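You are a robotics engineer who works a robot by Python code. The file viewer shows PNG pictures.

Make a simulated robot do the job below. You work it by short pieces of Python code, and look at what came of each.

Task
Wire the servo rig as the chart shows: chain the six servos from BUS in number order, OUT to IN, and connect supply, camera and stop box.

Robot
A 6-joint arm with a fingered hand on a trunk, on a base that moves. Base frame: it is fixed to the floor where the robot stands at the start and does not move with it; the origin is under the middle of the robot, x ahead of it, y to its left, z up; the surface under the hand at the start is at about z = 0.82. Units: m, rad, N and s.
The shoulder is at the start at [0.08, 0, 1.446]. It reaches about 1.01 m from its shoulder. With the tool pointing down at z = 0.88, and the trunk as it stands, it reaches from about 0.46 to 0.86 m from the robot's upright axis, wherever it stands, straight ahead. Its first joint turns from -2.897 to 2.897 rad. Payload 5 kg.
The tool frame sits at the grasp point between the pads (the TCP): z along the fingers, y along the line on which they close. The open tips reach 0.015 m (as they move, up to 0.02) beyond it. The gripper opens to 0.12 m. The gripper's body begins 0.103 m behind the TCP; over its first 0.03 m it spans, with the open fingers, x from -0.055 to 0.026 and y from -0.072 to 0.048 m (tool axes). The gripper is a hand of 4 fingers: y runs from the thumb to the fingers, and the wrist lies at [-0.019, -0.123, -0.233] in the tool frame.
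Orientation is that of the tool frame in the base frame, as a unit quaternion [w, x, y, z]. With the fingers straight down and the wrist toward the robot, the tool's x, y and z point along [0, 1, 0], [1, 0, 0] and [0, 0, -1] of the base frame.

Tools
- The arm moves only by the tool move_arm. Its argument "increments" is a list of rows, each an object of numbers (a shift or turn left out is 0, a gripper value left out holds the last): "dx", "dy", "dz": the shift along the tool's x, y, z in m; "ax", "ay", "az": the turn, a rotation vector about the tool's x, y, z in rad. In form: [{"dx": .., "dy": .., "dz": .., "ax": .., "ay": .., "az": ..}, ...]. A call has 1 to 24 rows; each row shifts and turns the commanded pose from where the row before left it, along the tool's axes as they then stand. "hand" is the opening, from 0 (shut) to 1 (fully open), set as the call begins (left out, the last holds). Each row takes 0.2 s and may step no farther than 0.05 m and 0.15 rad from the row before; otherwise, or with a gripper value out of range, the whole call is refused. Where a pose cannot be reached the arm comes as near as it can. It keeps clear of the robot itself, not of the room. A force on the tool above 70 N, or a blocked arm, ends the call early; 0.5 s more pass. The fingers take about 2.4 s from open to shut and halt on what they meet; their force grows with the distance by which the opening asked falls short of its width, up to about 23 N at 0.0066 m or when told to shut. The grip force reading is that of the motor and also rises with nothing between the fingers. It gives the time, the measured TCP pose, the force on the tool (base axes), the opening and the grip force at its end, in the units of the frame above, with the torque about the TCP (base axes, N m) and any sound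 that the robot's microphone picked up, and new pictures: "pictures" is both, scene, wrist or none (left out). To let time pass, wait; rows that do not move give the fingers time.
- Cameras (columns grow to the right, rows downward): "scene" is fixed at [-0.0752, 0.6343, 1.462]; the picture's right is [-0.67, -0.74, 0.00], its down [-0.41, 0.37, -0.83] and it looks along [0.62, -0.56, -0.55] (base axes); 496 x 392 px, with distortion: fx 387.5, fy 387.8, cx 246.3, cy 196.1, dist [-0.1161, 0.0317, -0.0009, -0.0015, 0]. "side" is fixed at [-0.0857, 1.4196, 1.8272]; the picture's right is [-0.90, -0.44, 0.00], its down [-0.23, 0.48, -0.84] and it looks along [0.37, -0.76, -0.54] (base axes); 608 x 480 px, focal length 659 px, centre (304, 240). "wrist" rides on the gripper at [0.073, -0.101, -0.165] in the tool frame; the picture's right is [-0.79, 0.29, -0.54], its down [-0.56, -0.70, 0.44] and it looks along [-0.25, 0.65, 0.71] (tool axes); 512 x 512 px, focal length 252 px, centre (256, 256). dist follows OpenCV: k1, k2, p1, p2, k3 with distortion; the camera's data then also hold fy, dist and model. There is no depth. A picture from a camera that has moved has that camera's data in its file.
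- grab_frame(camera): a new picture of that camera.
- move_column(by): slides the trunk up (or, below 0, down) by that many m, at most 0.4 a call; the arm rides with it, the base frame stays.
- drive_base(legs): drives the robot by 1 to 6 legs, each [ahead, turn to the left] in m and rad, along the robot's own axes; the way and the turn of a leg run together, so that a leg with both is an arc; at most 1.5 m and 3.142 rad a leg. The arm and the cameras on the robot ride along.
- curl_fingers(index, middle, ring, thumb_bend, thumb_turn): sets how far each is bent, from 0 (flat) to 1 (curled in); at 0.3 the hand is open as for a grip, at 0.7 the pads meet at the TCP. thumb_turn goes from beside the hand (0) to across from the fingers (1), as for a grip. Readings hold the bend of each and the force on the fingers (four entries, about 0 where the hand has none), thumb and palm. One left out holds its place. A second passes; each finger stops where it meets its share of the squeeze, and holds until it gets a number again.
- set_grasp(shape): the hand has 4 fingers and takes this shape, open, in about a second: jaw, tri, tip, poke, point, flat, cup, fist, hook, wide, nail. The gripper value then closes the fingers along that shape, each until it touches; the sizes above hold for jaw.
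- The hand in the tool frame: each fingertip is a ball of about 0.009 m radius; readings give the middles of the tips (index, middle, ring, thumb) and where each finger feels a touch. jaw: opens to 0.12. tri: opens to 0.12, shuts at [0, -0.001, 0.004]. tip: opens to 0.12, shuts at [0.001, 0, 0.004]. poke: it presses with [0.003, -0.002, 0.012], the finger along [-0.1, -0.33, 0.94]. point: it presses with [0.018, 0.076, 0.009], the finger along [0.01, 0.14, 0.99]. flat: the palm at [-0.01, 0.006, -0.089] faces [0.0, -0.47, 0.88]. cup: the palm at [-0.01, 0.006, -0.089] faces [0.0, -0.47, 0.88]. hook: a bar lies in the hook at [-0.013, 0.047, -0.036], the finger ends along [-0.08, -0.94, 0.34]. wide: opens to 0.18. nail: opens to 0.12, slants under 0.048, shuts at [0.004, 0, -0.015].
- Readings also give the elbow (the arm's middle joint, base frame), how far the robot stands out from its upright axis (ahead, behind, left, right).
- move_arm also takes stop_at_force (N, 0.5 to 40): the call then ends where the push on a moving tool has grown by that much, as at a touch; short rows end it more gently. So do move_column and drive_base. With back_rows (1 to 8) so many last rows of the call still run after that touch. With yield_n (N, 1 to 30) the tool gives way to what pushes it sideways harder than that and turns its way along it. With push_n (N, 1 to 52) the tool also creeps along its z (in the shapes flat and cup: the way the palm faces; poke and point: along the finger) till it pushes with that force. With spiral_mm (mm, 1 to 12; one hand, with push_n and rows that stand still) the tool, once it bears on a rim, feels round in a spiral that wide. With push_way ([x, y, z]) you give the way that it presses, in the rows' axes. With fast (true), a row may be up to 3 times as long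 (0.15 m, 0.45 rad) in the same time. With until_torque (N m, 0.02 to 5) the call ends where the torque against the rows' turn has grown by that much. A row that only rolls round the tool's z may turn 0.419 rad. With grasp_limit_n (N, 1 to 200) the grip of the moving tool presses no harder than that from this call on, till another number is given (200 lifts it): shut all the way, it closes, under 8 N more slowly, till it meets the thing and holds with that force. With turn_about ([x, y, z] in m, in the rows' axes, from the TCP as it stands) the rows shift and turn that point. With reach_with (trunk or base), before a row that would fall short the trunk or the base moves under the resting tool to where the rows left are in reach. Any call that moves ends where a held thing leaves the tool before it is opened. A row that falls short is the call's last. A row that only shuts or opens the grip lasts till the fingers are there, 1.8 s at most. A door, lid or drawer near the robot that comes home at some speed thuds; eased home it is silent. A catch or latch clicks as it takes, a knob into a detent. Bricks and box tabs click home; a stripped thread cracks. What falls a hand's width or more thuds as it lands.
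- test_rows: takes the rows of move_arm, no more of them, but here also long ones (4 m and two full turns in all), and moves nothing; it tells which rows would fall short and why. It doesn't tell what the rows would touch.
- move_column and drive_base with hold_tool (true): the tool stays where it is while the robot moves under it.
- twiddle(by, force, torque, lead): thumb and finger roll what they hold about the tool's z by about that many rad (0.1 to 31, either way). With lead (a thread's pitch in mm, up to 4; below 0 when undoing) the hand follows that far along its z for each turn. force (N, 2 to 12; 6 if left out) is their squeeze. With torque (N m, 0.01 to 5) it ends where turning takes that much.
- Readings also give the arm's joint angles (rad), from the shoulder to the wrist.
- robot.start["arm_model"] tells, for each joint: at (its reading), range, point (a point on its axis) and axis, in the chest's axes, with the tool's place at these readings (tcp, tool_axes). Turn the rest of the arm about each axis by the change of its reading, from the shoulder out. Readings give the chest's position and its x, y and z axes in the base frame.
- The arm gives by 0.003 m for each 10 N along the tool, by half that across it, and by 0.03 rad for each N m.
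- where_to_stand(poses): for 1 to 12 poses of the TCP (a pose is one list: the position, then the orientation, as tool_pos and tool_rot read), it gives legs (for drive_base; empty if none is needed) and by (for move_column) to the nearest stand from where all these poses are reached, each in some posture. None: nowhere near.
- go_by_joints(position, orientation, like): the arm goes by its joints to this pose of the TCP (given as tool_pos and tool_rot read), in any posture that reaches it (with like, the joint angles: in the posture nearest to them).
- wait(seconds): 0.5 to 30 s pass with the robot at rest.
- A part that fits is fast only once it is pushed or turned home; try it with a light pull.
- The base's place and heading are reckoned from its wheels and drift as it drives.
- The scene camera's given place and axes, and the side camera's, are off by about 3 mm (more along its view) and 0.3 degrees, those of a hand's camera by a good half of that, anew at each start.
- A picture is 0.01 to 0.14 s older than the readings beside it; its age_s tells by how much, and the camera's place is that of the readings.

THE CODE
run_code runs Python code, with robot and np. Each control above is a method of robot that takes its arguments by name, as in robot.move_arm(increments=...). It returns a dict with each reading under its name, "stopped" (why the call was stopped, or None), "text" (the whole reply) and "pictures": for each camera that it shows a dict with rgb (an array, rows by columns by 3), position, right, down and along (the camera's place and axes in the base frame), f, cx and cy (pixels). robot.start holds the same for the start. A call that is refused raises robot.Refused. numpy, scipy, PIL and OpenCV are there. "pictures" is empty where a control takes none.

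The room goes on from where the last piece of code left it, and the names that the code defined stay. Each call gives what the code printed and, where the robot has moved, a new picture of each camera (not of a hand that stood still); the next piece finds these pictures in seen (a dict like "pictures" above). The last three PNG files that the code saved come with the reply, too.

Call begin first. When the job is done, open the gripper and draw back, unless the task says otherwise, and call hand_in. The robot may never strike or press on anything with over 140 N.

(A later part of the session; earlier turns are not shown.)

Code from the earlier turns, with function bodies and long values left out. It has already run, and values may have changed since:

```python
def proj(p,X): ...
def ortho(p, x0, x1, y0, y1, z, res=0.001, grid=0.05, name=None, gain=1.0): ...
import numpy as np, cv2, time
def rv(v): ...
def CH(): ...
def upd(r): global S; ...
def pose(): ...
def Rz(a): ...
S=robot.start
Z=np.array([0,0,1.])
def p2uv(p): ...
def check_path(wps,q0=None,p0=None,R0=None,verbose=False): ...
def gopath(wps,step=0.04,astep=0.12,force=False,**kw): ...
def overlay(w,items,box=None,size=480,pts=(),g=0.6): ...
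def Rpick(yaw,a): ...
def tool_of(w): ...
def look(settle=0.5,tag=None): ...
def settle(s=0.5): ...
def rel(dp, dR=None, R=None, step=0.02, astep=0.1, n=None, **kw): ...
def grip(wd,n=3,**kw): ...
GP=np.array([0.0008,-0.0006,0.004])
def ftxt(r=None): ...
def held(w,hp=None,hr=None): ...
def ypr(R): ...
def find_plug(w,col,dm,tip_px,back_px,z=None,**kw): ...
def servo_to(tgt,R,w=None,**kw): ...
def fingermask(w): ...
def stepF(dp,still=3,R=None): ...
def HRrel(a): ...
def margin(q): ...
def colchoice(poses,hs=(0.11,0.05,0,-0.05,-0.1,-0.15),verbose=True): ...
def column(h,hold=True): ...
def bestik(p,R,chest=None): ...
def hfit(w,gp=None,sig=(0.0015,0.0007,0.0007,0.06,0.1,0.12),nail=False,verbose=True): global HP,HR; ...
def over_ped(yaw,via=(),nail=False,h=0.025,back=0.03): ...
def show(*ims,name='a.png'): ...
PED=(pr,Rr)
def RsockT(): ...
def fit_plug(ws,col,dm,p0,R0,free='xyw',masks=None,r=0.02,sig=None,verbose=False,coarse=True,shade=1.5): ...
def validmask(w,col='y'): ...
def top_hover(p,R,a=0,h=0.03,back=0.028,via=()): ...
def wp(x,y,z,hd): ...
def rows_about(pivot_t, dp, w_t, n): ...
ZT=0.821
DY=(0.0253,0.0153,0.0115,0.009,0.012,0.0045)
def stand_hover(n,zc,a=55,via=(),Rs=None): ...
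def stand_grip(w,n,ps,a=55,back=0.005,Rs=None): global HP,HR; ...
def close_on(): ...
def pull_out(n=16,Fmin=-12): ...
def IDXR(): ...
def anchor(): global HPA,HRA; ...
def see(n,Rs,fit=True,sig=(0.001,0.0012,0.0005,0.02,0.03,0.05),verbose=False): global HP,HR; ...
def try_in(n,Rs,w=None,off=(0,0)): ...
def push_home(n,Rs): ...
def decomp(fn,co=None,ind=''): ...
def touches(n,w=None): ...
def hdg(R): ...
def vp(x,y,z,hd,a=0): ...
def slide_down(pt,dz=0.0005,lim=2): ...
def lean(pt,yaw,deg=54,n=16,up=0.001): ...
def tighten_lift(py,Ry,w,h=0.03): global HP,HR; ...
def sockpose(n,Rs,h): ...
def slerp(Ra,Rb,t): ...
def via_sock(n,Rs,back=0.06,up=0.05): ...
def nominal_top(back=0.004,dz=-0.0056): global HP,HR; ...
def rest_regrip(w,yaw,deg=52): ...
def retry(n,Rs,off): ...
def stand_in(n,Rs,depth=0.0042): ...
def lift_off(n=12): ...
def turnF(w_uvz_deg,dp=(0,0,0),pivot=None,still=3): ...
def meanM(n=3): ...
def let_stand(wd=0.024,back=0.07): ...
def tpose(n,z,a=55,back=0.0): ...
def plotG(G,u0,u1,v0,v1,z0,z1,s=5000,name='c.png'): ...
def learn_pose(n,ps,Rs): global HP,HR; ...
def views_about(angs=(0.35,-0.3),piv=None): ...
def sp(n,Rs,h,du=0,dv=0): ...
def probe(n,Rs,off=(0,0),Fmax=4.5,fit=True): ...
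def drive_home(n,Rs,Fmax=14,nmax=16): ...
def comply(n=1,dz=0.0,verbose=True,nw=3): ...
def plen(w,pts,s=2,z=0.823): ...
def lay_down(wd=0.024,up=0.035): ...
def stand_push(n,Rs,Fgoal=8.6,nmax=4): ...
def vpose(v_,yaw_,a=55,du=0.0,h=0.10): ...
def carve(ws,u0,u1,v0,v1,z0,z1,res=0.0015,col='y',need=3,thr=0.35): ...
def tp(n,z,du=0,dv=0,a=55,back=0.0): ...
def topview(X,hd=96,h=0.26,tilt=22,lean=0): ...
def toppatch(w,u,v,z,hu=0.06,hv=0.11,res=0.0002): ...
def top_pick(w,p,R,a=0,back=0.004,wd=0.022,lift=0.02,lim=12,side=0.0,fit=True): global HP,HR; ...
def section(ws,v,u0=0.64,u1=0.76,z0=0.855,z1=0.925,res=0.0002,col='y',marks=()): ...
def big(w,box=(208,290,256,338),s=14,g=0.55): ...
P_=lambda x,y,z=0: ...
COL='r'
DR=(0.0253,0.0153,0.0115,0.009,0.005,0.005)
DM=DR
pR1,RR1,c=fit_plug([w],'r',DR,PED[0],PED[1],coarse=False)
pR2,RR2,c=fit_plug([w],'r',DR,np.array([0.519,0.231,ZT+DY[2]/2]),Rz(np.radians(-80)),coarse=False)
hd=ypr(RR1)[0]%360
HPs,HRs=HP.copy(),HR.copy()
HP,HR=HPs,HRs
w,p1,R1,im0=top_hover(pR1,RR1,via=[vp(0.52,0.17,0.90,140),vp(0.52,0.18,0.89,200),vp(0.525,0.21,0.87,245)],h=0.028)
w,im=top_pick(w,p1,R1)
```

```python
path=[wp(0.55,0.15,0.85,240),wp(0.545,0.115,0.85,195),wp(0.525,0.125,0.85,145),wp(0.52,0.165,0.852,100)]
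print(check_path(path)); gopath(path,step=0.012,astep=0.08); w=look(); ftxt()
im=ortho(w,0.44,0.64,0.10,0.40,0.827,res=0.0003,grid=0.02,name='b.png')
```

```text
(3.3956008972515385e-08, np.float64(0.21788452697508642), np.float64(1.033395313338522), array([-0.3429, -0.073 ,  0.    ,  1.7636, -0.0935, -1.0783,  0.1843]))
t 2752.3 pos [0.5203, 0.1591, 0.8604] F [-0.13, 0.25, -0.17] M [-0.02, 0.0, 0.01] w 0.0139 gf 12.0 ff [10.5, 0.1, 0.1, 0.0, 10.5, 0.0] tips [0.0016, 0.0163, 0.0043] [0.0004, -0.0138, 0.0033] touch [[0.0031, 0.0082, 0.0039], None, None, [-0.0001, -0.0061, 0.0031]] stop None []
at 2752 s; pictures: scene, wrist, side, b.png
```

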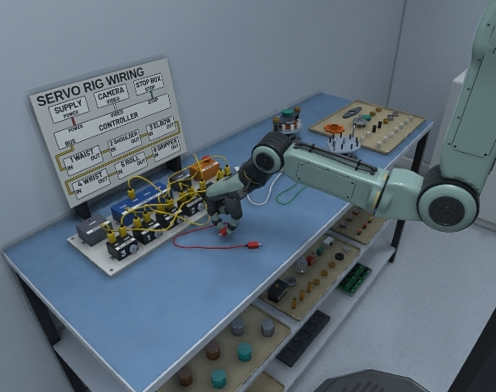

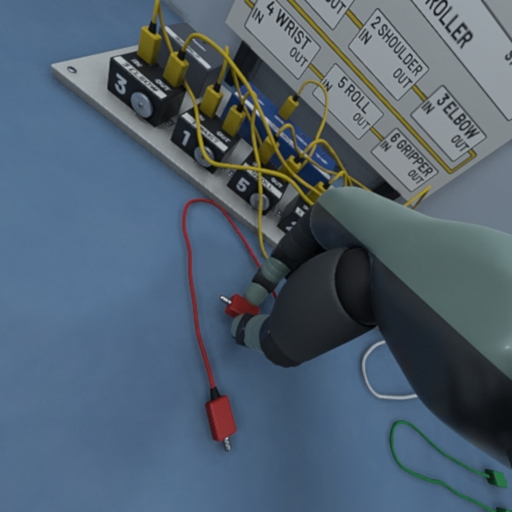

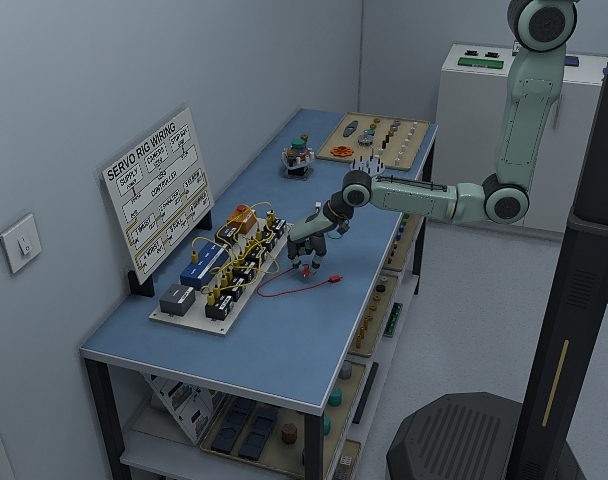

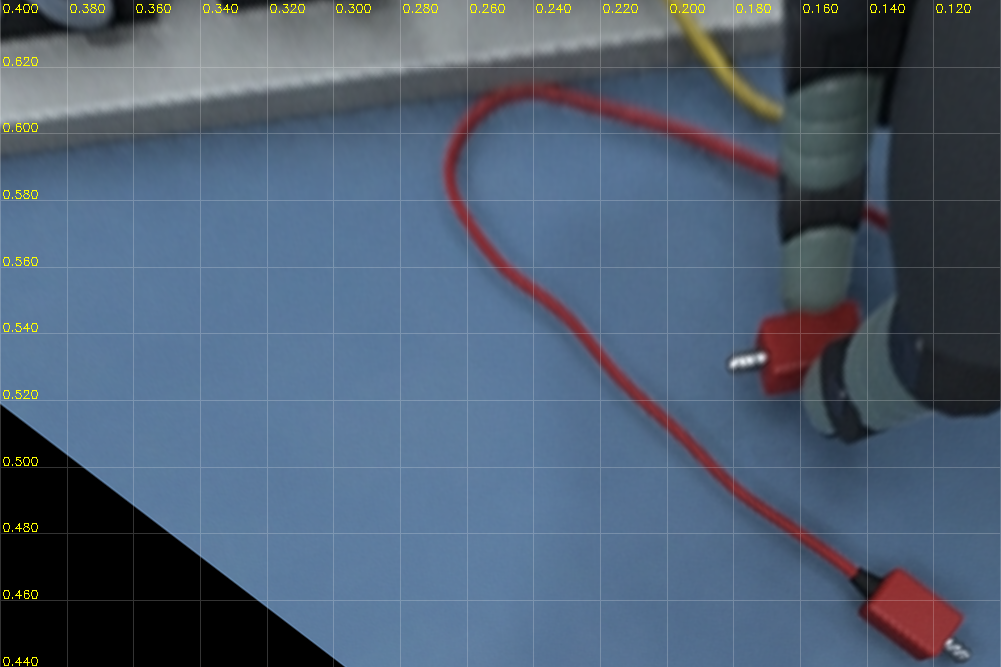

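```python
gopath([wp(0.535,0.20,0.846,92)],step=0.012,astep=0.08)
c_,Rp=lay_down(wd=0.023,up=0.02); print(c_,ypr(Rp))
gopath([vp(0.535,0.175,0.862,92,25),vp(0.535,0.17,0.86,92,55)],step=0.012,astep=0.1); w=look()
p1,R1,c=fit_plug([w],'r',DR,np.r_[c_[:2],ZT+DY[2]/2],Rz(np.radians(ypr(Rp)[0])),masks=[fingermask(w)]); print(p1,ypr(R1),c)
show(overlay(w,[(p1,R1,DR)],size=500))
```

```text
[0.5352 0.2016 0.8281] [92.2886  0.0182 -0.0189]
[0.5303 0.205  0.8267] [39.0846 -0.      0.    ] 104.5131146829545
at 2763 s; pictures: scene, wrist, side, a.png
```

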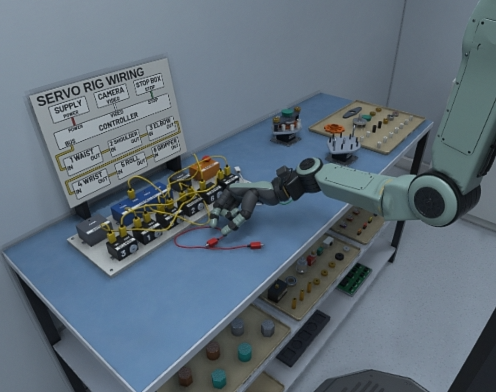

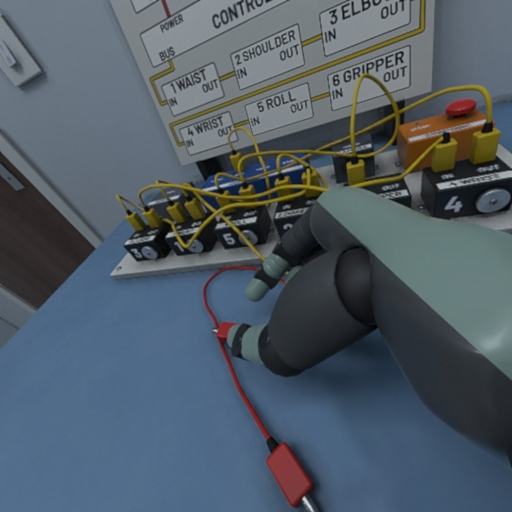

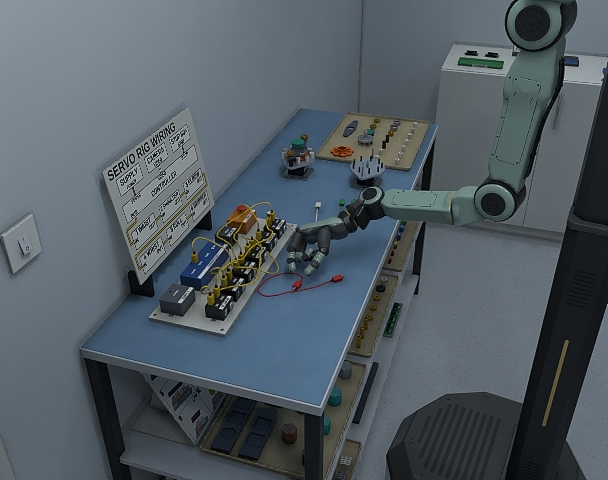

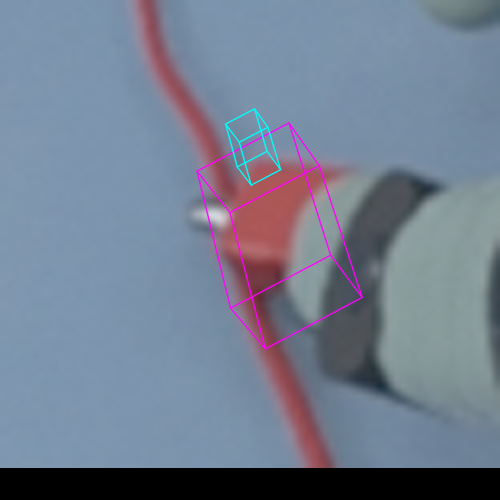

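```python
gopath([vp(0.535,0.15,0.868,92,20)],step=0.012,astep=0.1); w=look()
im=ortho(w,0.44,0.64,0.10,0.32,0.827,res=0.00025,grid=0.02,name='b.png')
```

```text
at 2765 s; pictures: scene, wrist, side, b.png
```

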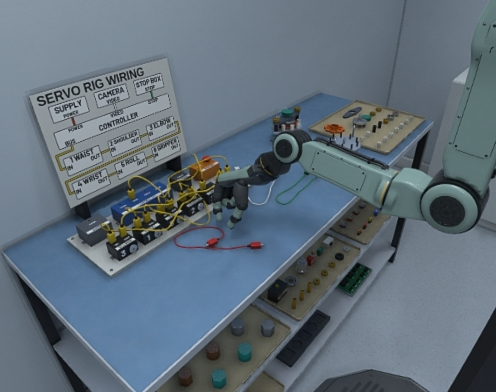

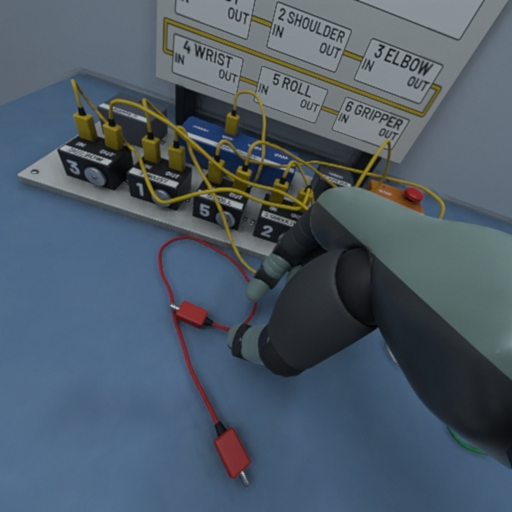

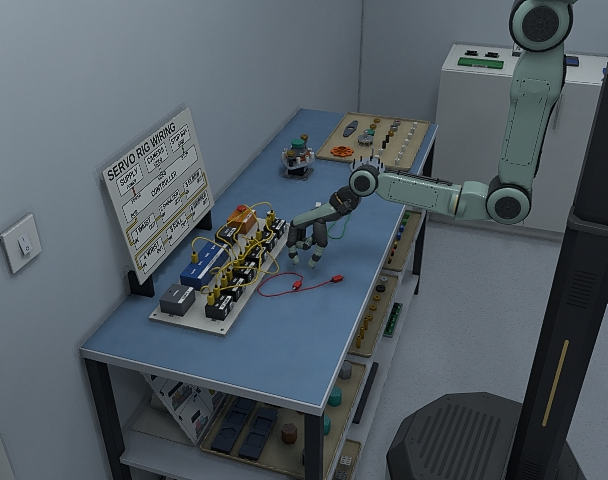

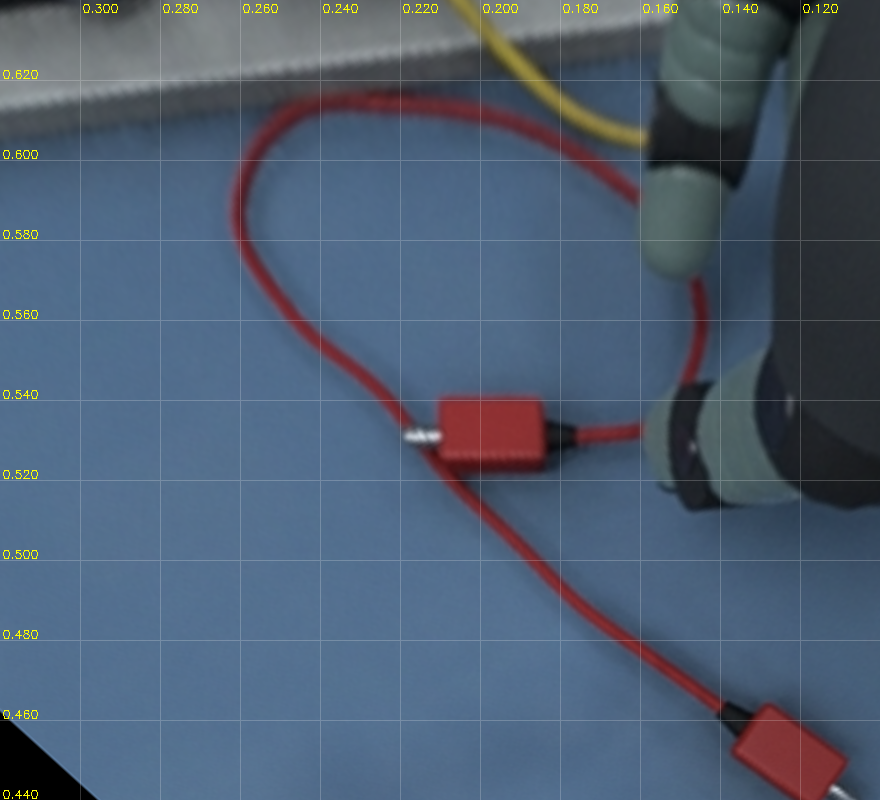

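```python
grip(0.05); Rd=Rpick(np.radians(90),0)@rv([np.radians(-5),0,0]); tt=np.array(S['fingertips'][3]); ti=np.array(S['fingertips'][0]); print(Rd@tt,Rd@ti)
P_=lambda x,y,z=0:(np.array([x,y,ZT+0.012+z])-Rd@tt,Rd)
gopath([P_(0.511,0.178,0.02)],step=0.012); w=look(); servo_to(P_(0.511,0.178,0.002)[0],Rd,w,step=0.004,stop_at_force=2); settle()
r=rel([0,0,-0.004],step=0.001,stop_at_force=1.0); ftxt()
p,R=pose(); gopath([(p+np.array([-0.012,0.012,0]),Rd),(p+np.array([-0.016,0.04,0]),Rd)],step=0.004,stop_at_force=3); ftxt()
rel([0.002,-0.003,0.025],step=0.01); grip(0.022); gopath([vp(0.535,0.155,0.862,92,20)],step=0.012,astep=0.1); w=look()
im=ortho(w,0.44,0.64,0.10,0.32,0.827,res=0.00025,grid=0.02,name='b.png')
```

```text
[-0.0352 -0.0004 -0.0063] [ 0.0339  0.0006 -0.0028]
t 2772.2 pos [0.5439, 0.1793, 0.8386] F [-0.1, -0.5, 0.8] M [0.0, 0.03, -0.01] w 0.0496 gf 0.0 ff [0.0, 0.0, 0.1, 0.0, 0.2, 0.1] tips [0.0006, 0.0335, 0.0057] [-0.0004, -0.0356, 0.0032] touch None stop stopped in row 4: the force on the tool changed by as much as was asked; the commanded pose now lies on the row's line, as far along as the tool got []
t 2775.2 pos [0.5312, 0.2191, 0.8381] F [-0.2, -0.2, -0.2] M [0.0, -0.03, 0.0] w 0.0511 gf 0.1 ff [0.0, 0.0, 0.0, 0.0, 0.1, 0.0] tips [0.0006, 0.0335, 0.0057] [-0.0004, -0.0356, 0.0032] touch None stop None []
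at 2780 s; pictures: scene, wrist, side, b.png
```

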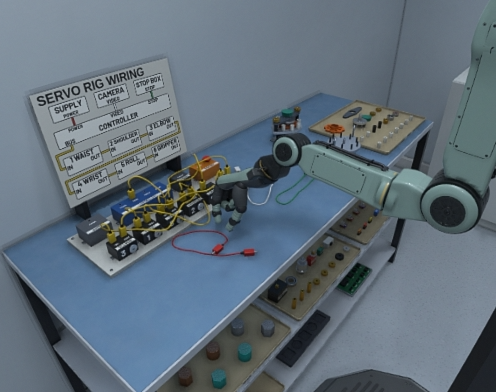

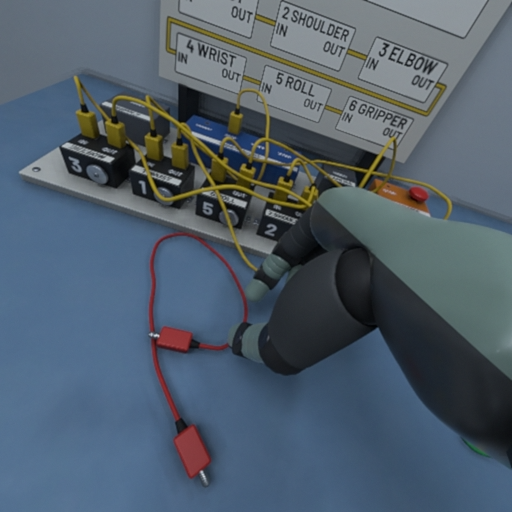

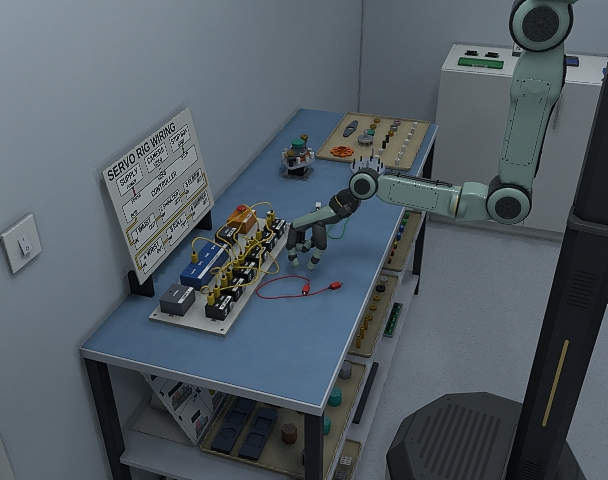

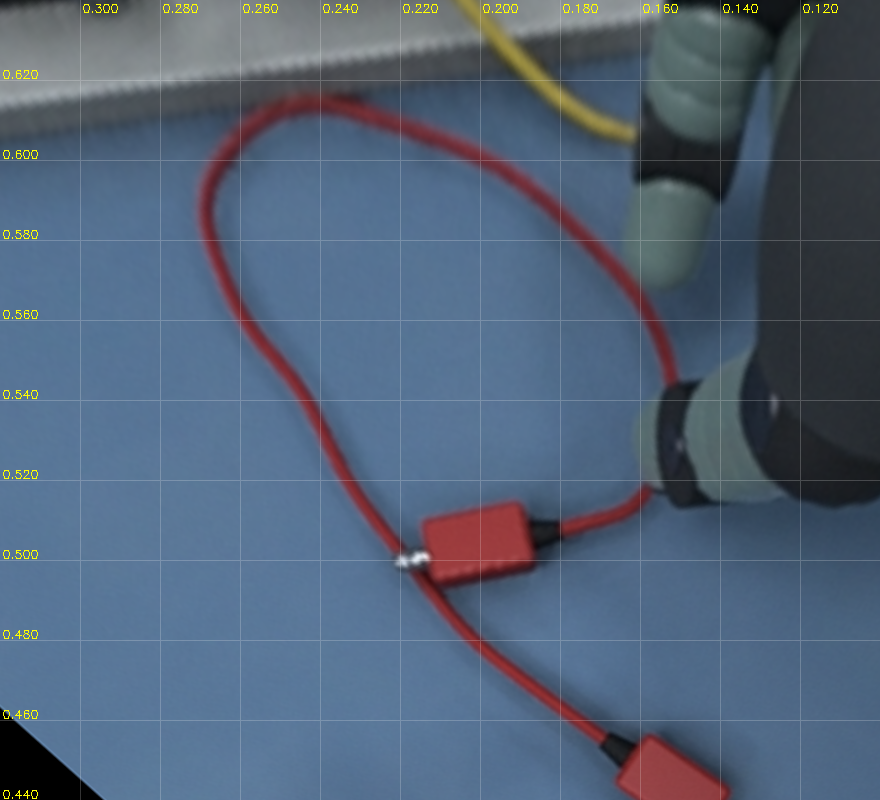

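```python
p1,R1,c=fit_plug([w],'r',DR,np.array([0.504,0.2005,ZT+DY[2]/2]),Rz(np.radians(102)),coarse=False); print(p1,ypr(R1),c)
w,p1,R1,im0=top_hover(p1,R1)
w,im=top_pick(w,p1,R1,wd=0.021,lift=0.012)
gopath([wp(0.54,0.175,0.838,95)],step=0.01,astep=0.08); w=look(); show(im0,im)
```

```text
[0.5037 0.2002 0.8267] [101.5089  -0.       0.    ] 46.0721553512216
plug [0.5032 0.201  0.8267] [102.4  -0.    0. ] moved 1.0 cost 44
refit moved 1.6 cost 118
plug centre from pinch [ 4.4  0.1 -6. ] pinch height 11.7 ff [3.2, 0.0, 0.1, 0.1, 0.0, 0.0]
t 2793.9 pos [0.5048, 0.1966, 0.8455] F [-0.27, 0.16, -0.37] M [0.0, 0.02, -0.03] w 0.0112 gf 12.5 ff [11.3, 0.0, 0.0, 0.0, 11.4, 0.0] tips [0.0019, 0.0133, 0.0048] [-0.0002, -0.0161, 0.0035] touch [[0.0024, 0.0072, 0.0052], None, None, [-0.0008, -0.0088, 0.0027]] stop None []
held mm [-0.77  1.   -0.02] deg [0.4 3.  4.1] cost 116
at 2796 s; pictures: scene, wrist, side, a.png
```

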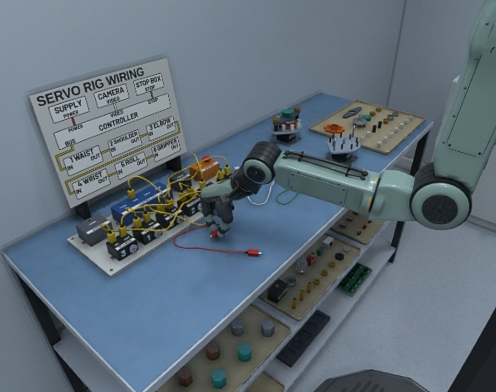

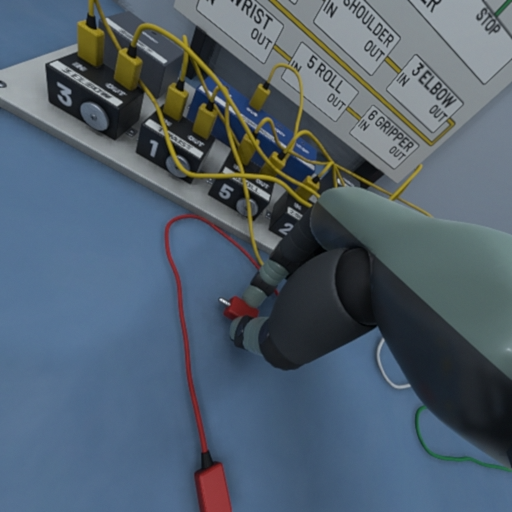

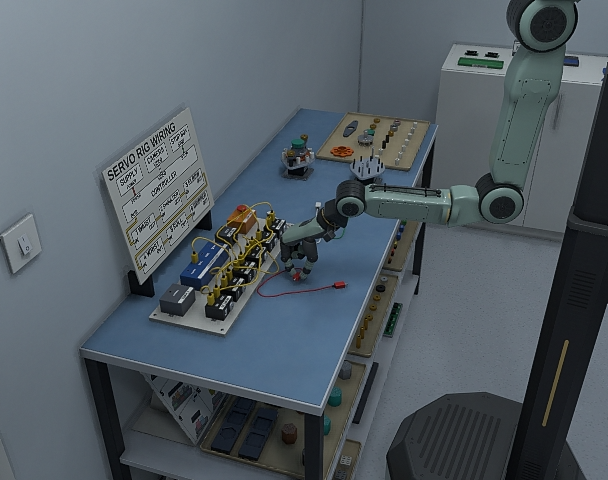

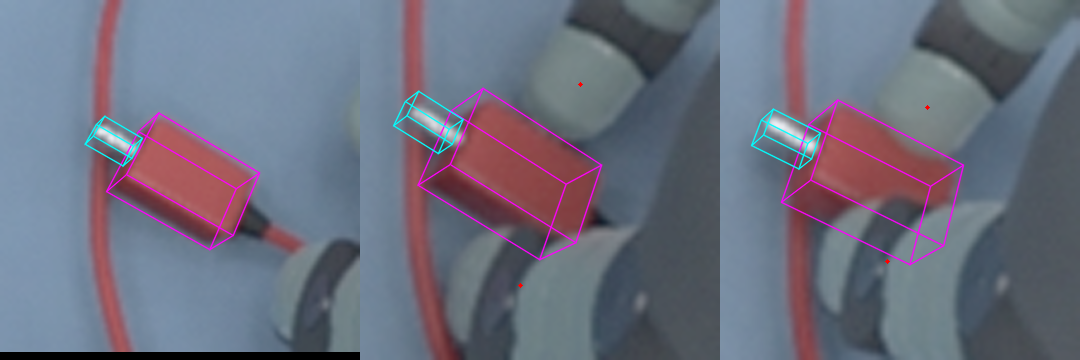

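```python
lib27='''
def keepF(goal,tol=0.8,n=5,k=0.0005):
    for i in range(n):
        F=stepF([0,0,0])
        if abs(F[2]-goal)<tol: break
        F=stepF([0,0,float(np.clip((F[2]-goal)*k,-0.001,0.0015))])
    return F
def table_lean(deg=55,lim=2,st=5):
    global HP,HR
    settle(); rel([0,0,-0.014],step=0.001,stop_at_force=2); w=look()
    p,R=tool_of(w); c0=p+R@HP; yaw0=np.arctan2((R@HR)[1,0],(R@HR)[0,0])
    upd(robot.move_arm(increments=[{}]*4,hand=0,grasp_limit_n=lim)); log=[]
    for i in range(st):
        upd(robot.move_arm(increments=rows_about(GP,[0,0,0],[0,np.radians(deg/st),0],3),stop_at_force=6))
        F=keepF(2.0 if i<st-1 else 4.0,n=4); p,R=pose(); log.append('%.1f/%.1f'%(F[2],((p+R@GP)[2]-ZT)*1000))
    w=look(); print('lean',' '.join(log)); ftxt()
    c0[2]=ZT+DM[2]/2
    py,Ry,c=fit_plug([w],COL,DM,c0,Rz(yaw0),free='xywp',masks=[1-validmask(w)],coarse=False); print('on table',py,ypr(Ry).round(1),'cost %.0f'%c)
    p,R=tool_of(w); print('centre from pinch',(Ry.T@(py-p-R@GP)*1000).round(1))
    return w,py,Ry,overlay(w,[(py,Ry,DM)],(205,275,285,355),size=480)
'''
exec(lib27)
w,py,Ry,im=table_lean(); show(im)
```

```text
lean 2.7/10.6 1.5/12.5 2.7/12.3 2.8/12.1 3.8/13.5
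t 2817.7 pos [0.5419, 0.1664, 0.8361] F [-1.26, 0.05, 4.35] M [-0.24, -0.12, -0.09] w 0.0117 gf 2.3 ff [1.3, 0.1, 4.2, 0.1, 1.4, 0.1] tips [0.0019, 0.0126, 0.0054] [-0.0001, -0.0159, 0.0028] touch [[0.0001, 0.008, 0.0056], None, [-0.0454, 0.0264, -0.0363], [0.0011, -0.0078, 0.0045]] stop None []
on table [0.5433 0.1765 0.8267] [95.6 -8.5 -0. ] cost 17
centre from pinch [ 5.7 -1.8 -8.3]
at 2818 s; pictures: scene, wrist, side, a.png
```

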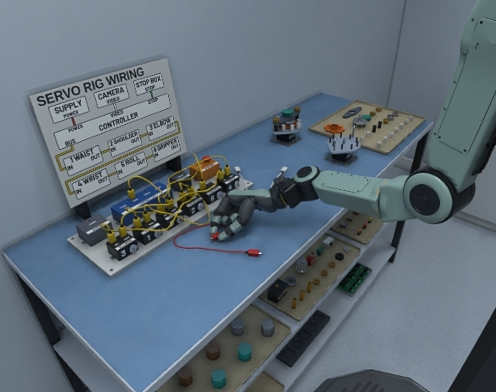

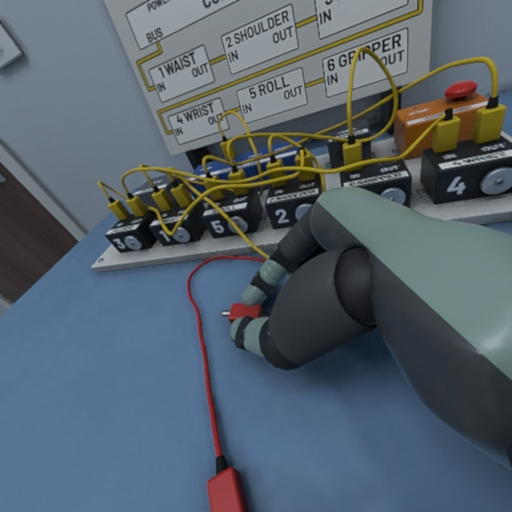

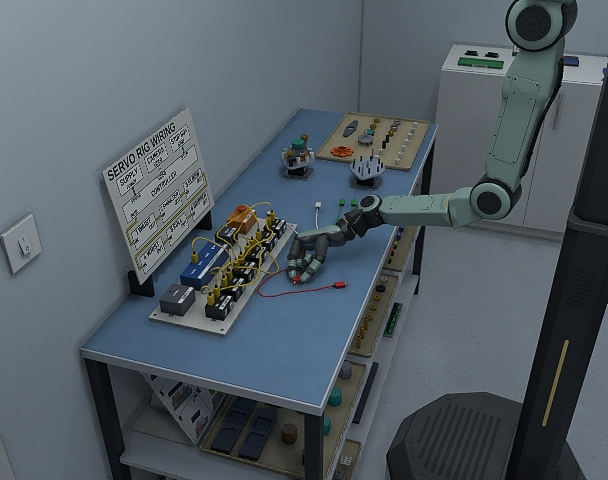

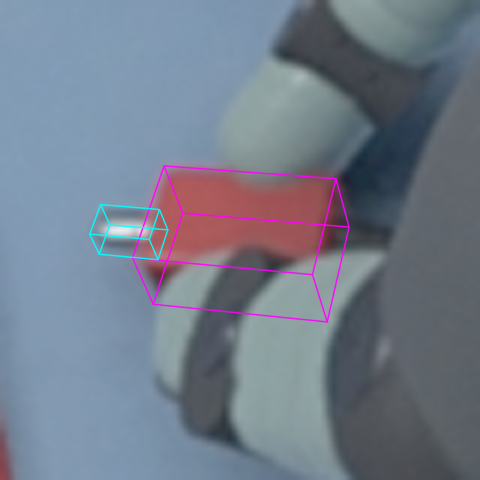

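```python
stepF([0,0,0.002])
upd(robot.move_arm(increments=rows_about(GP,[0,0,0],[0,np.radians(-55),0],14),stop_at_force=6)); ftxt()
grip(0.023,4); rel([0,0,0.04],step=0.008); w=look(); im1=w['rgb']
COL='w'; DW=(0.0253,0.0153,0.0115,0.008,0.009,0.003); DM=DW
gopath([vp(0.56,0.05,0.92,100),vp(0.66,-0.235,0.885,112)],step=0.03); column(-0.03); w=look()
pWa,RWa,c=fit_plug([w],'w',DW,np.array([0.655,-0.21,ZT+DY[2]/2]),Rz(np.radians(-65))); print(pWa,ypr(RWa),c)
show(im1,overlay(w,[(pWa,RWa,DW)],size=500))
```

```text
t 2822.0 pos [0.5406, 0.1718, 0.8373] F [0.1, -0.4, -0.1] M [0.01, 0.02, 0.0] w 0.0108 gf 2.4 ff [1.2, 0.0, 0.1, 0.0, 1.2, 0.0] tips [0.0019, 0.0126, 0.0054] [0.001, -0.0156, 0.0033] touch [[0.0017, 0.0092, 0.0046], None, None, [0.0011, -0.0072, 0.0035]] stop None []
[ 0.6578 -0.207   0.8267] [-68.7401  -0.       0.    ] 56.801462712009055
at 2832 s; pictures: scene, wrist, side, a.png
```

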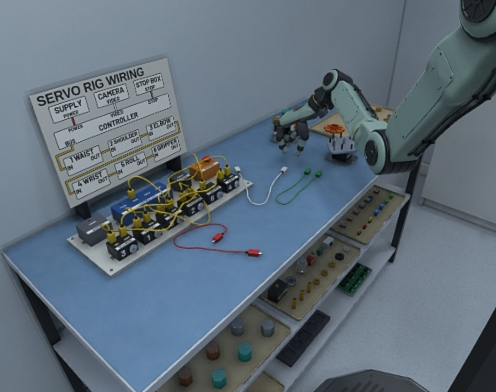

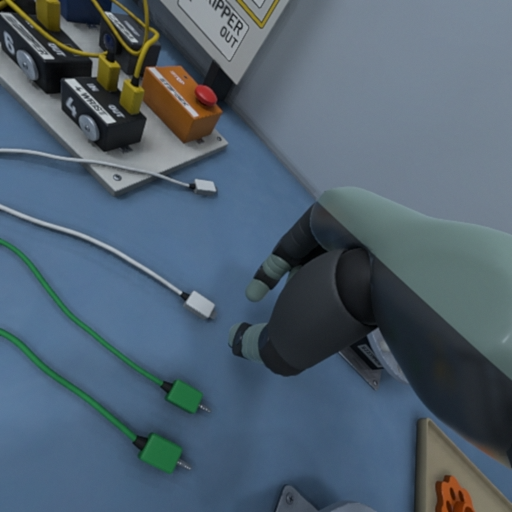

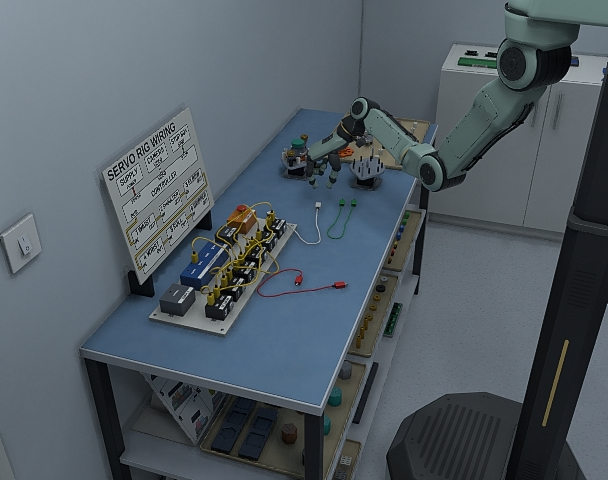

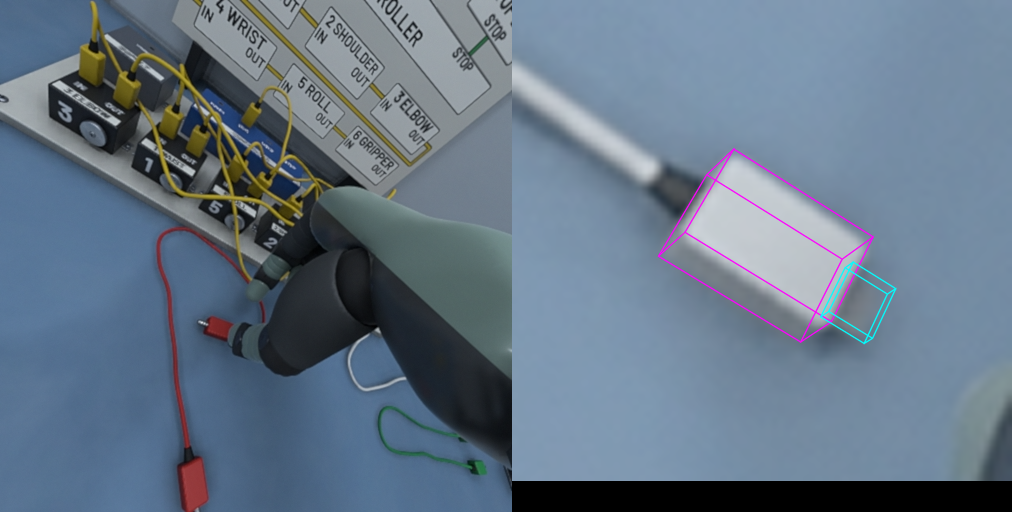

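```python
w,p1,R1,im0=top_hover(pWa,RWa@Rz(np.pi),back=0.025)
w,im=top_pick(w,p1,R1,back=0.0,wd=0.022,fit=False,lift=0.025); show(im0,im)
column(0.1)
path=[wp(0.59,-0.175,0.858,75),wp(0.53,-0.10,0.858,30),wp(0.505,-0.02,0.855,-5),wp(0.51,0.03,0.848,-24)]
print(check_path(path)); gopath(path,step=0.015,astep=0.09); ftxt()
c_,Rp=lay_down(up=0.05); R0=Rp@Rz(np.pi); print(c_,ypr(R0))
gopath([vp(0.51,0.03,0.89,30),vp(0.525,0.02,0.89,90),vp(0.54,0.01,0.88,150)],step=0.03)
w=look(); print(proj(w,c_))
```

```text
plug [ 0.6589 -0.2071  0.8267] [110.7  -0.    0. ] moved 1.1 cost 58
plug centre from pinch [ 1.3  1.  -5.2] pinch height 11.0 ff [2.5, 0.0, 0.1, 0.0, 0.0, 0.1]
t 2846.1 pos [0.6608, -0.2077, 0.8586] F [-0.05, 0.21, -0.05] M [0.02, 0.01, 0.02] w 0.0097 gf 12.3 ff [11.0, 0.1, 0.0, 0.1, 11.0, 0.0] tips [0.0021, 0.0148, 0.0052] [0.0001, -0.0163, 0.0038] touch [[0.0025, 0.008, 0.0049], None, None, [0.0016, -0.0075, 0.0037]] stop None []
(1.0365828296620899e-11, np.float64(0.24097636142895787), np.float64(1.0342888571803477), array([-0.3156,  0.2886,  0.    ,  1.1688, -0.489 , -1.8902,  2.2474]))
t 2855.8 pos [0.5092, 0.0302, 0.8586] F [-0.2, -0.6, 0.3] M [0.01, -0.02, -0.02] w 0.0096 gf 11.1 ff [10.8, 0.1, 0.0, 0.0, 10.8, 0.0] tips [0.0021, 0.0148, 0.0052] [0.0001, -0.0163, 0.0038] touch [[0.0022, 0.0074, 0.0048], None, None, [0.0004, -0.0081, 0.0038]] stop None []
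[0.5116 0.0282 0.8281] [155.804   0.031  -0.055]
[190.0741 309.8414]
at 2870 s; pictures: scene, wrist, side, a.png
```

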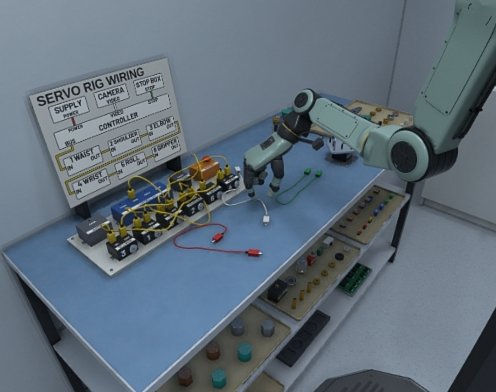

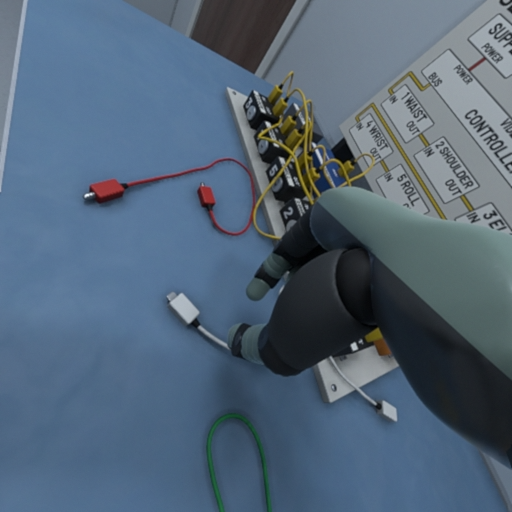

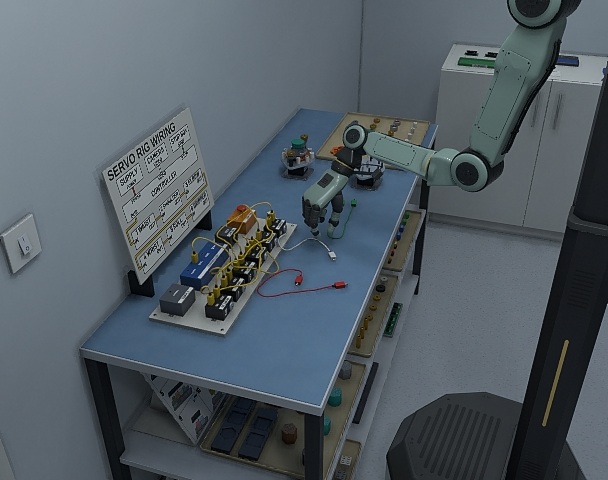

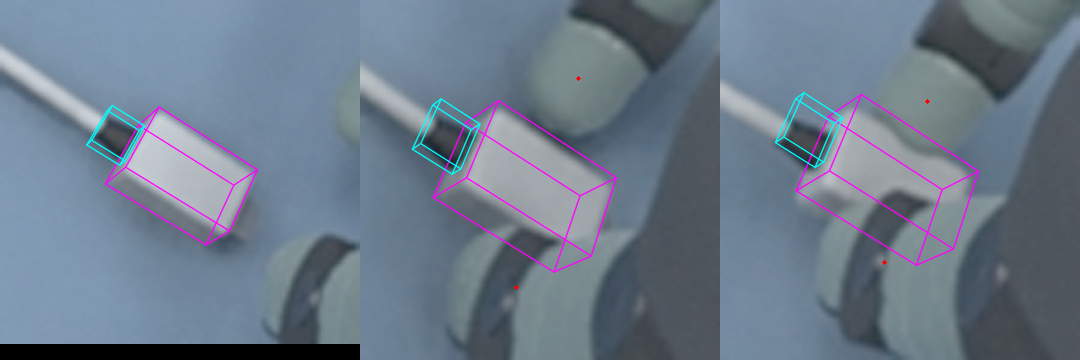

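```python
p0,R0,c=find_plug(w,'w',DW,(174,298),(194,320)); print(p0,ypr(R0),c)
PED=(p0,R0); PEDCOL='w'; hdP=ypr(R0)[0]
print(colchoice([vp(p0[0],p0[1],0.84,hdP-5,a) for a in (0,26,52)],hs=(0.11,0.06,0.03,0.0)))
COL='r'; DM=DR
p0,R0,c=find_plug(w,'r',DR,(204,188),(209,206)); print(p0,ypr(R0),c)
column(0.05)
w,p1,R1,im0=top_hover(p0,R0,via=[vp(0.535,0.10,0.885,110)]); show(im0)
```

```text
[0.5066 0.0308 0.8267] [128.5535  -0.       0.    ] 100.79393198495565
0.11 [ 0.2   0.41 -0.29]
0.06 [0.18 0.38 0.43]
0.03 [0.18 0.37 0.36]
0.0 [0.18 0.36 0.3 ]
0.0
[0.5369 0.1707 0.8267] [100.1583  -0.       0.    ] 18.926749021679974
plug [0.5371 0.1737 0.8267] [102.8  -0.    0. ] moved 3.0 cost 31
at 2875 s; pictures: scene, wrist, side, a.png
```

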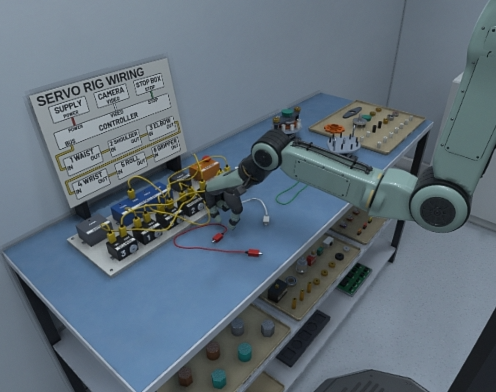

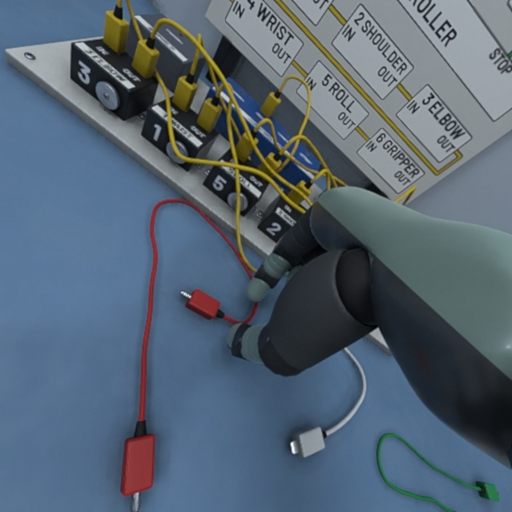

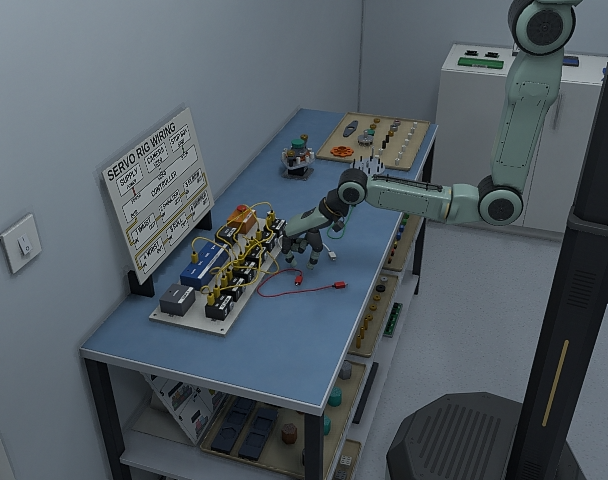

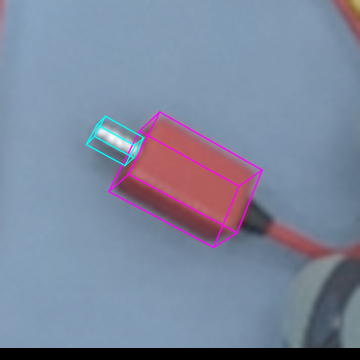

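```python
w,im=top_pick(w,p1,R1,lift=0.035)
gopath([wp(0.545,0.10,0.868,112),wp(0.535,0.03,0.866,124)],step=0.012,astep=0.08)
yaw=np.radians(126); w,im2=over_ped(yaw,h=0.02); show(im,im2)
```

```text
refit moved 0.5 cost 103
plug centre from pinch [ 4.6 -0.2 -5.8] pinch height 11.6 ff [2.2, 0.0, 0.0, 0.0, 0.1, 0.0]
t 2888.1 pos [0.5374, 0.1687, 0.8682] F [0.33, 0.21, -0.41] M [-0.01, 0.0, -0.04] w 0.0118 gf 11.9 ff [11.8, 0.0, 0.0, 0.1, 11.8, 0.0] tips [0.0025, 0.0141, 0.0049] [0.0018, -0.0161, 0.0037] touch [[0.0024, 0.0088, 0.0054], None, None, [0.0005, -0.008, 0.0041]] stop None []
held mm [-0.23  0.5  -0.15] deg [-1.1  1.2  2.1] cost 70
held mm [-0.08 -0.06  0.02] deg [-2.2 -0.4 -0.2] cost 64
ped [0.5053 0.0315 0.8267] 132.0 moved 1.5 mm cost 101
at 2892 s; pictures: scene, wrist, side, a.png
```

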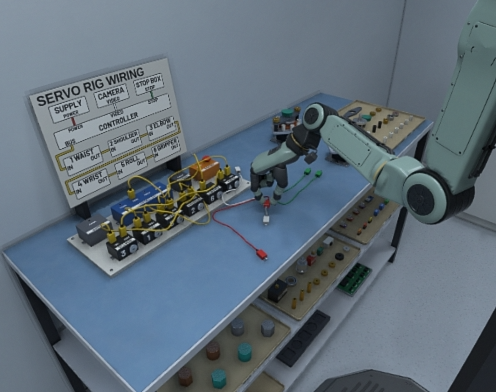

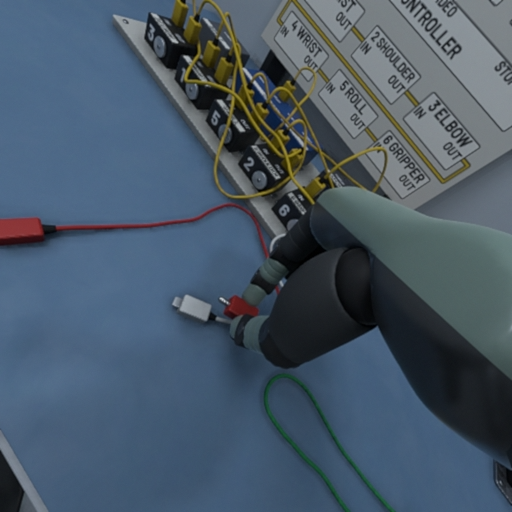

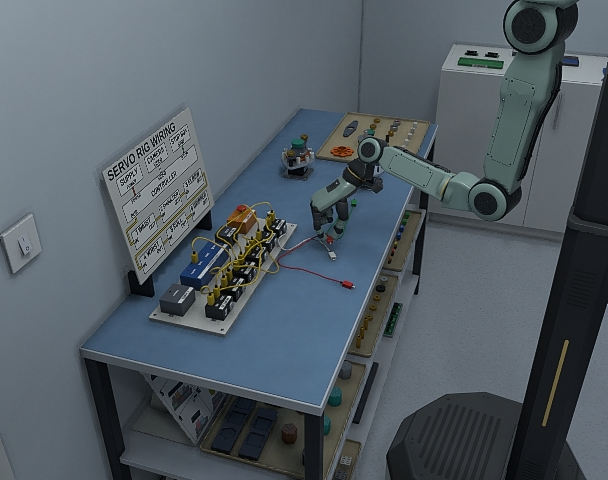

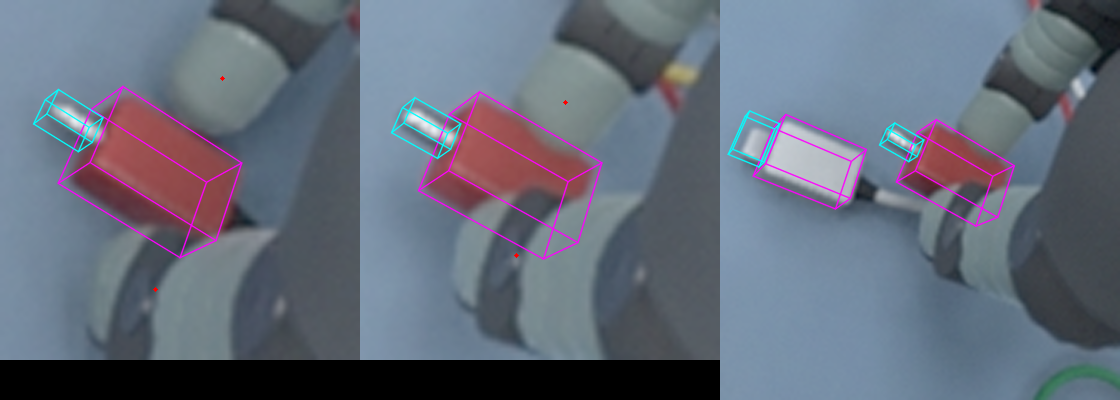

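```python
yaw=np.radians(128); w,im=rest_regrip(w,yaw); show(im)
```

```text
set down at [-0.2 -0.2 -0.1] [10.9, 0.1, 0.1, 0.1, 11.0, 0.1]
slide 1.3/5.2 1.6/5.0 2.6/4.5 1.1/5.0 2.5/2.0 0.9/1.0 pinch over centre -1.1 [0.9, 0.0, 0.0, 0.0, 1.2, 0.1]
t 2909.6 pos [0.5076, 0.0278, 0.8402] F [0.46, -0.15, 0.06] M [-0.03, -0.02, 0.0] w 0.0082 gf 1.6 ff [1.3, 0.0, 0.0, 0.1, 1.3, 0.0] tips [0.0017, 0.0139, 0.0057] [-0.0005, -0.0145, 0.0025] touch [[0.0023, 0.0063, 0.0052], None, None, [0.0007, -0.009, 0.0039]] stop None []
on rest [0.5026 0.0351 0.8387] [130.7  -6.5  -0. ] cost 26
centre from pinch [ 5.8 -0.4 -0.8]
held mm [-0.63 -1.13  0.2 ] deg [-2.8  0.3  1.2] cost 73
a_rel 47.0 gf 13.9
t 2912.6 pos [0.5081, 0.0297, 0.8698] F [0.24, 0.49, -0.29] M [-0.02, 0.02, -0.04] w 0.0068 gf 13.9 ff [12.9, 0.1, 0.1, 0.0, 12.8, 0.0] tips [0.0033, 0.0122, 0.0055] [0.0, -0.0135, 0.0036] touch [[0.0016, 0.0077, 0.0054], None, None, [0.0007, -0.0078, 0.0032]] stop None []
at 2913 s; pictures: scene, wrist, side, a.png
```

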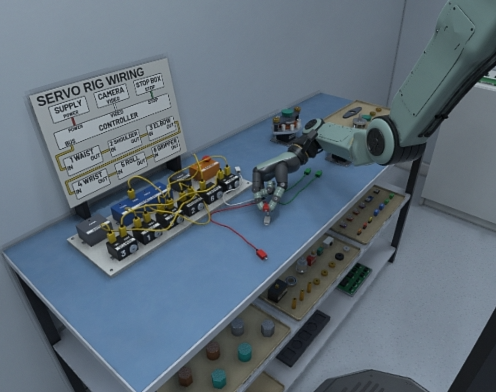

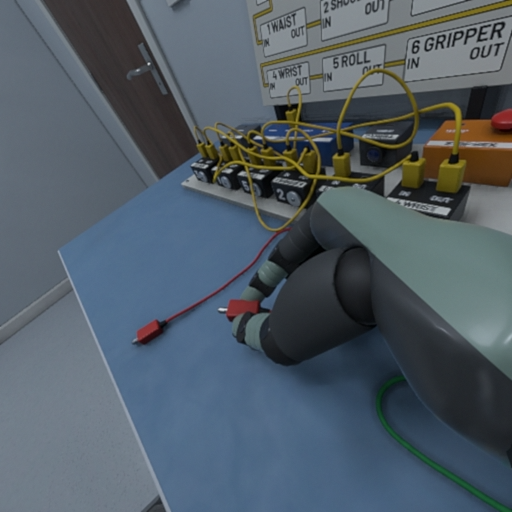

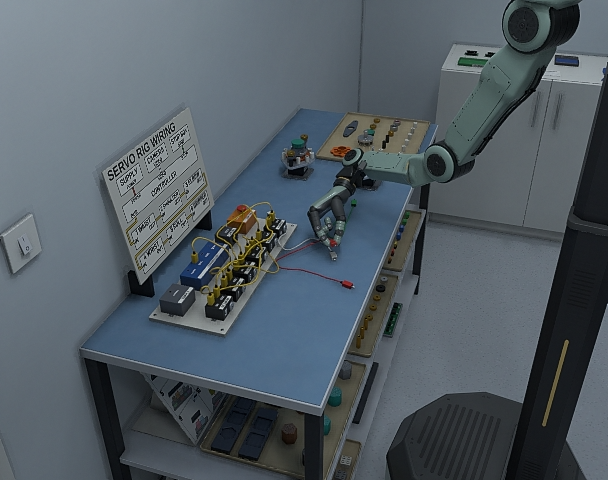

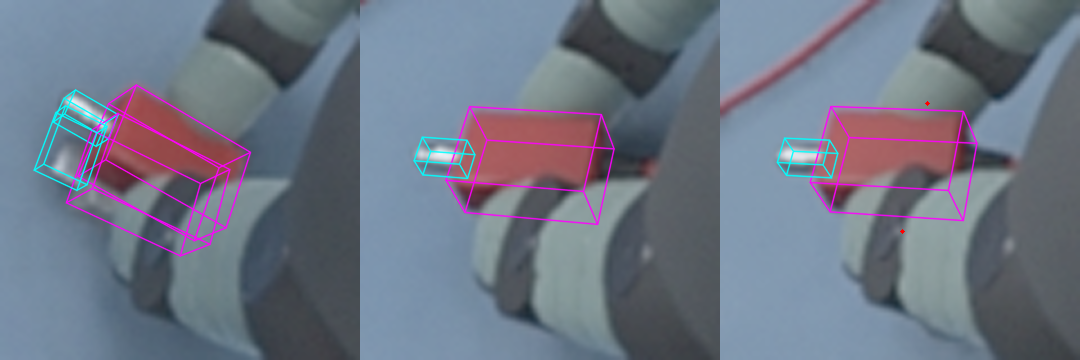

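```python
n='cP'; RS=Rz(np.radians(25))@RsockT()
p,R=pose(); pe,Re=sp(n,RS,0.075,du=-0.20,dv=-0.01)
path=[(p+Z*0.025,R),((p+pe)/2+Z*0.01,slerp(R,Re,0.5)),(pe,Re)]
print(check_path(path)); gopath(path,step=0.02,astep=0.09); ftxt()
print(colchoice([(pe,Re),sp(n,RS,0.075,du=-0.1),sp(n,RS,0.05),sp(n,RS,-0.009)],hs=(0,-0.05,-0.1,-0.15)))
w=look(); hfit(w,sig=(0.001,0.0007,0.0005,0.04,0.06,0.08)); show(big(w,(212,285,276,335),s=9),overlay(w,[held(w)+(DM,)],(212,285,276,335),size=576,g=0.5))
```

```text
(1.8394773417135444e-11, np.float64(0.2219226646029726), np.float64(0.9889084923542463), array([-0.8322,  0.2159,  0.    ,  1.5829, -0.8884, -1.2727,  0.1695]))
t 2918.1 pos [0.5856, 0.277, 0.973] F [-0.6, -1.1, 0.1] M [-0.01, 0.02, 0.0] w 0.0068 gf 14.2 ff [13.0, 0.0, 0.1, 0.1, 12.9, 0.0] tips [0.0033, 0.0122, 0.0055] [0.0, -0.0135, 0.0036] touch [[0.0014, 0.0075, 0.0052], None, None, [0.0005, -0.008, 0.0023]] stop None []
0 [0.51 0.73 0.49 0.16]
-0.05 [0.55 0.7  0.66 0.45]
-0.1 [0.46 0.61 0.77 0.63]
-0.15 [0.31 0.53 0.75 0.75]
-0.1
held mm [-0.19 -0.19 -0.87] deg [ 0.2 -1.8  0.4] cost 138
at 2919 s; pictures: scene, wrist, side, a.png
```

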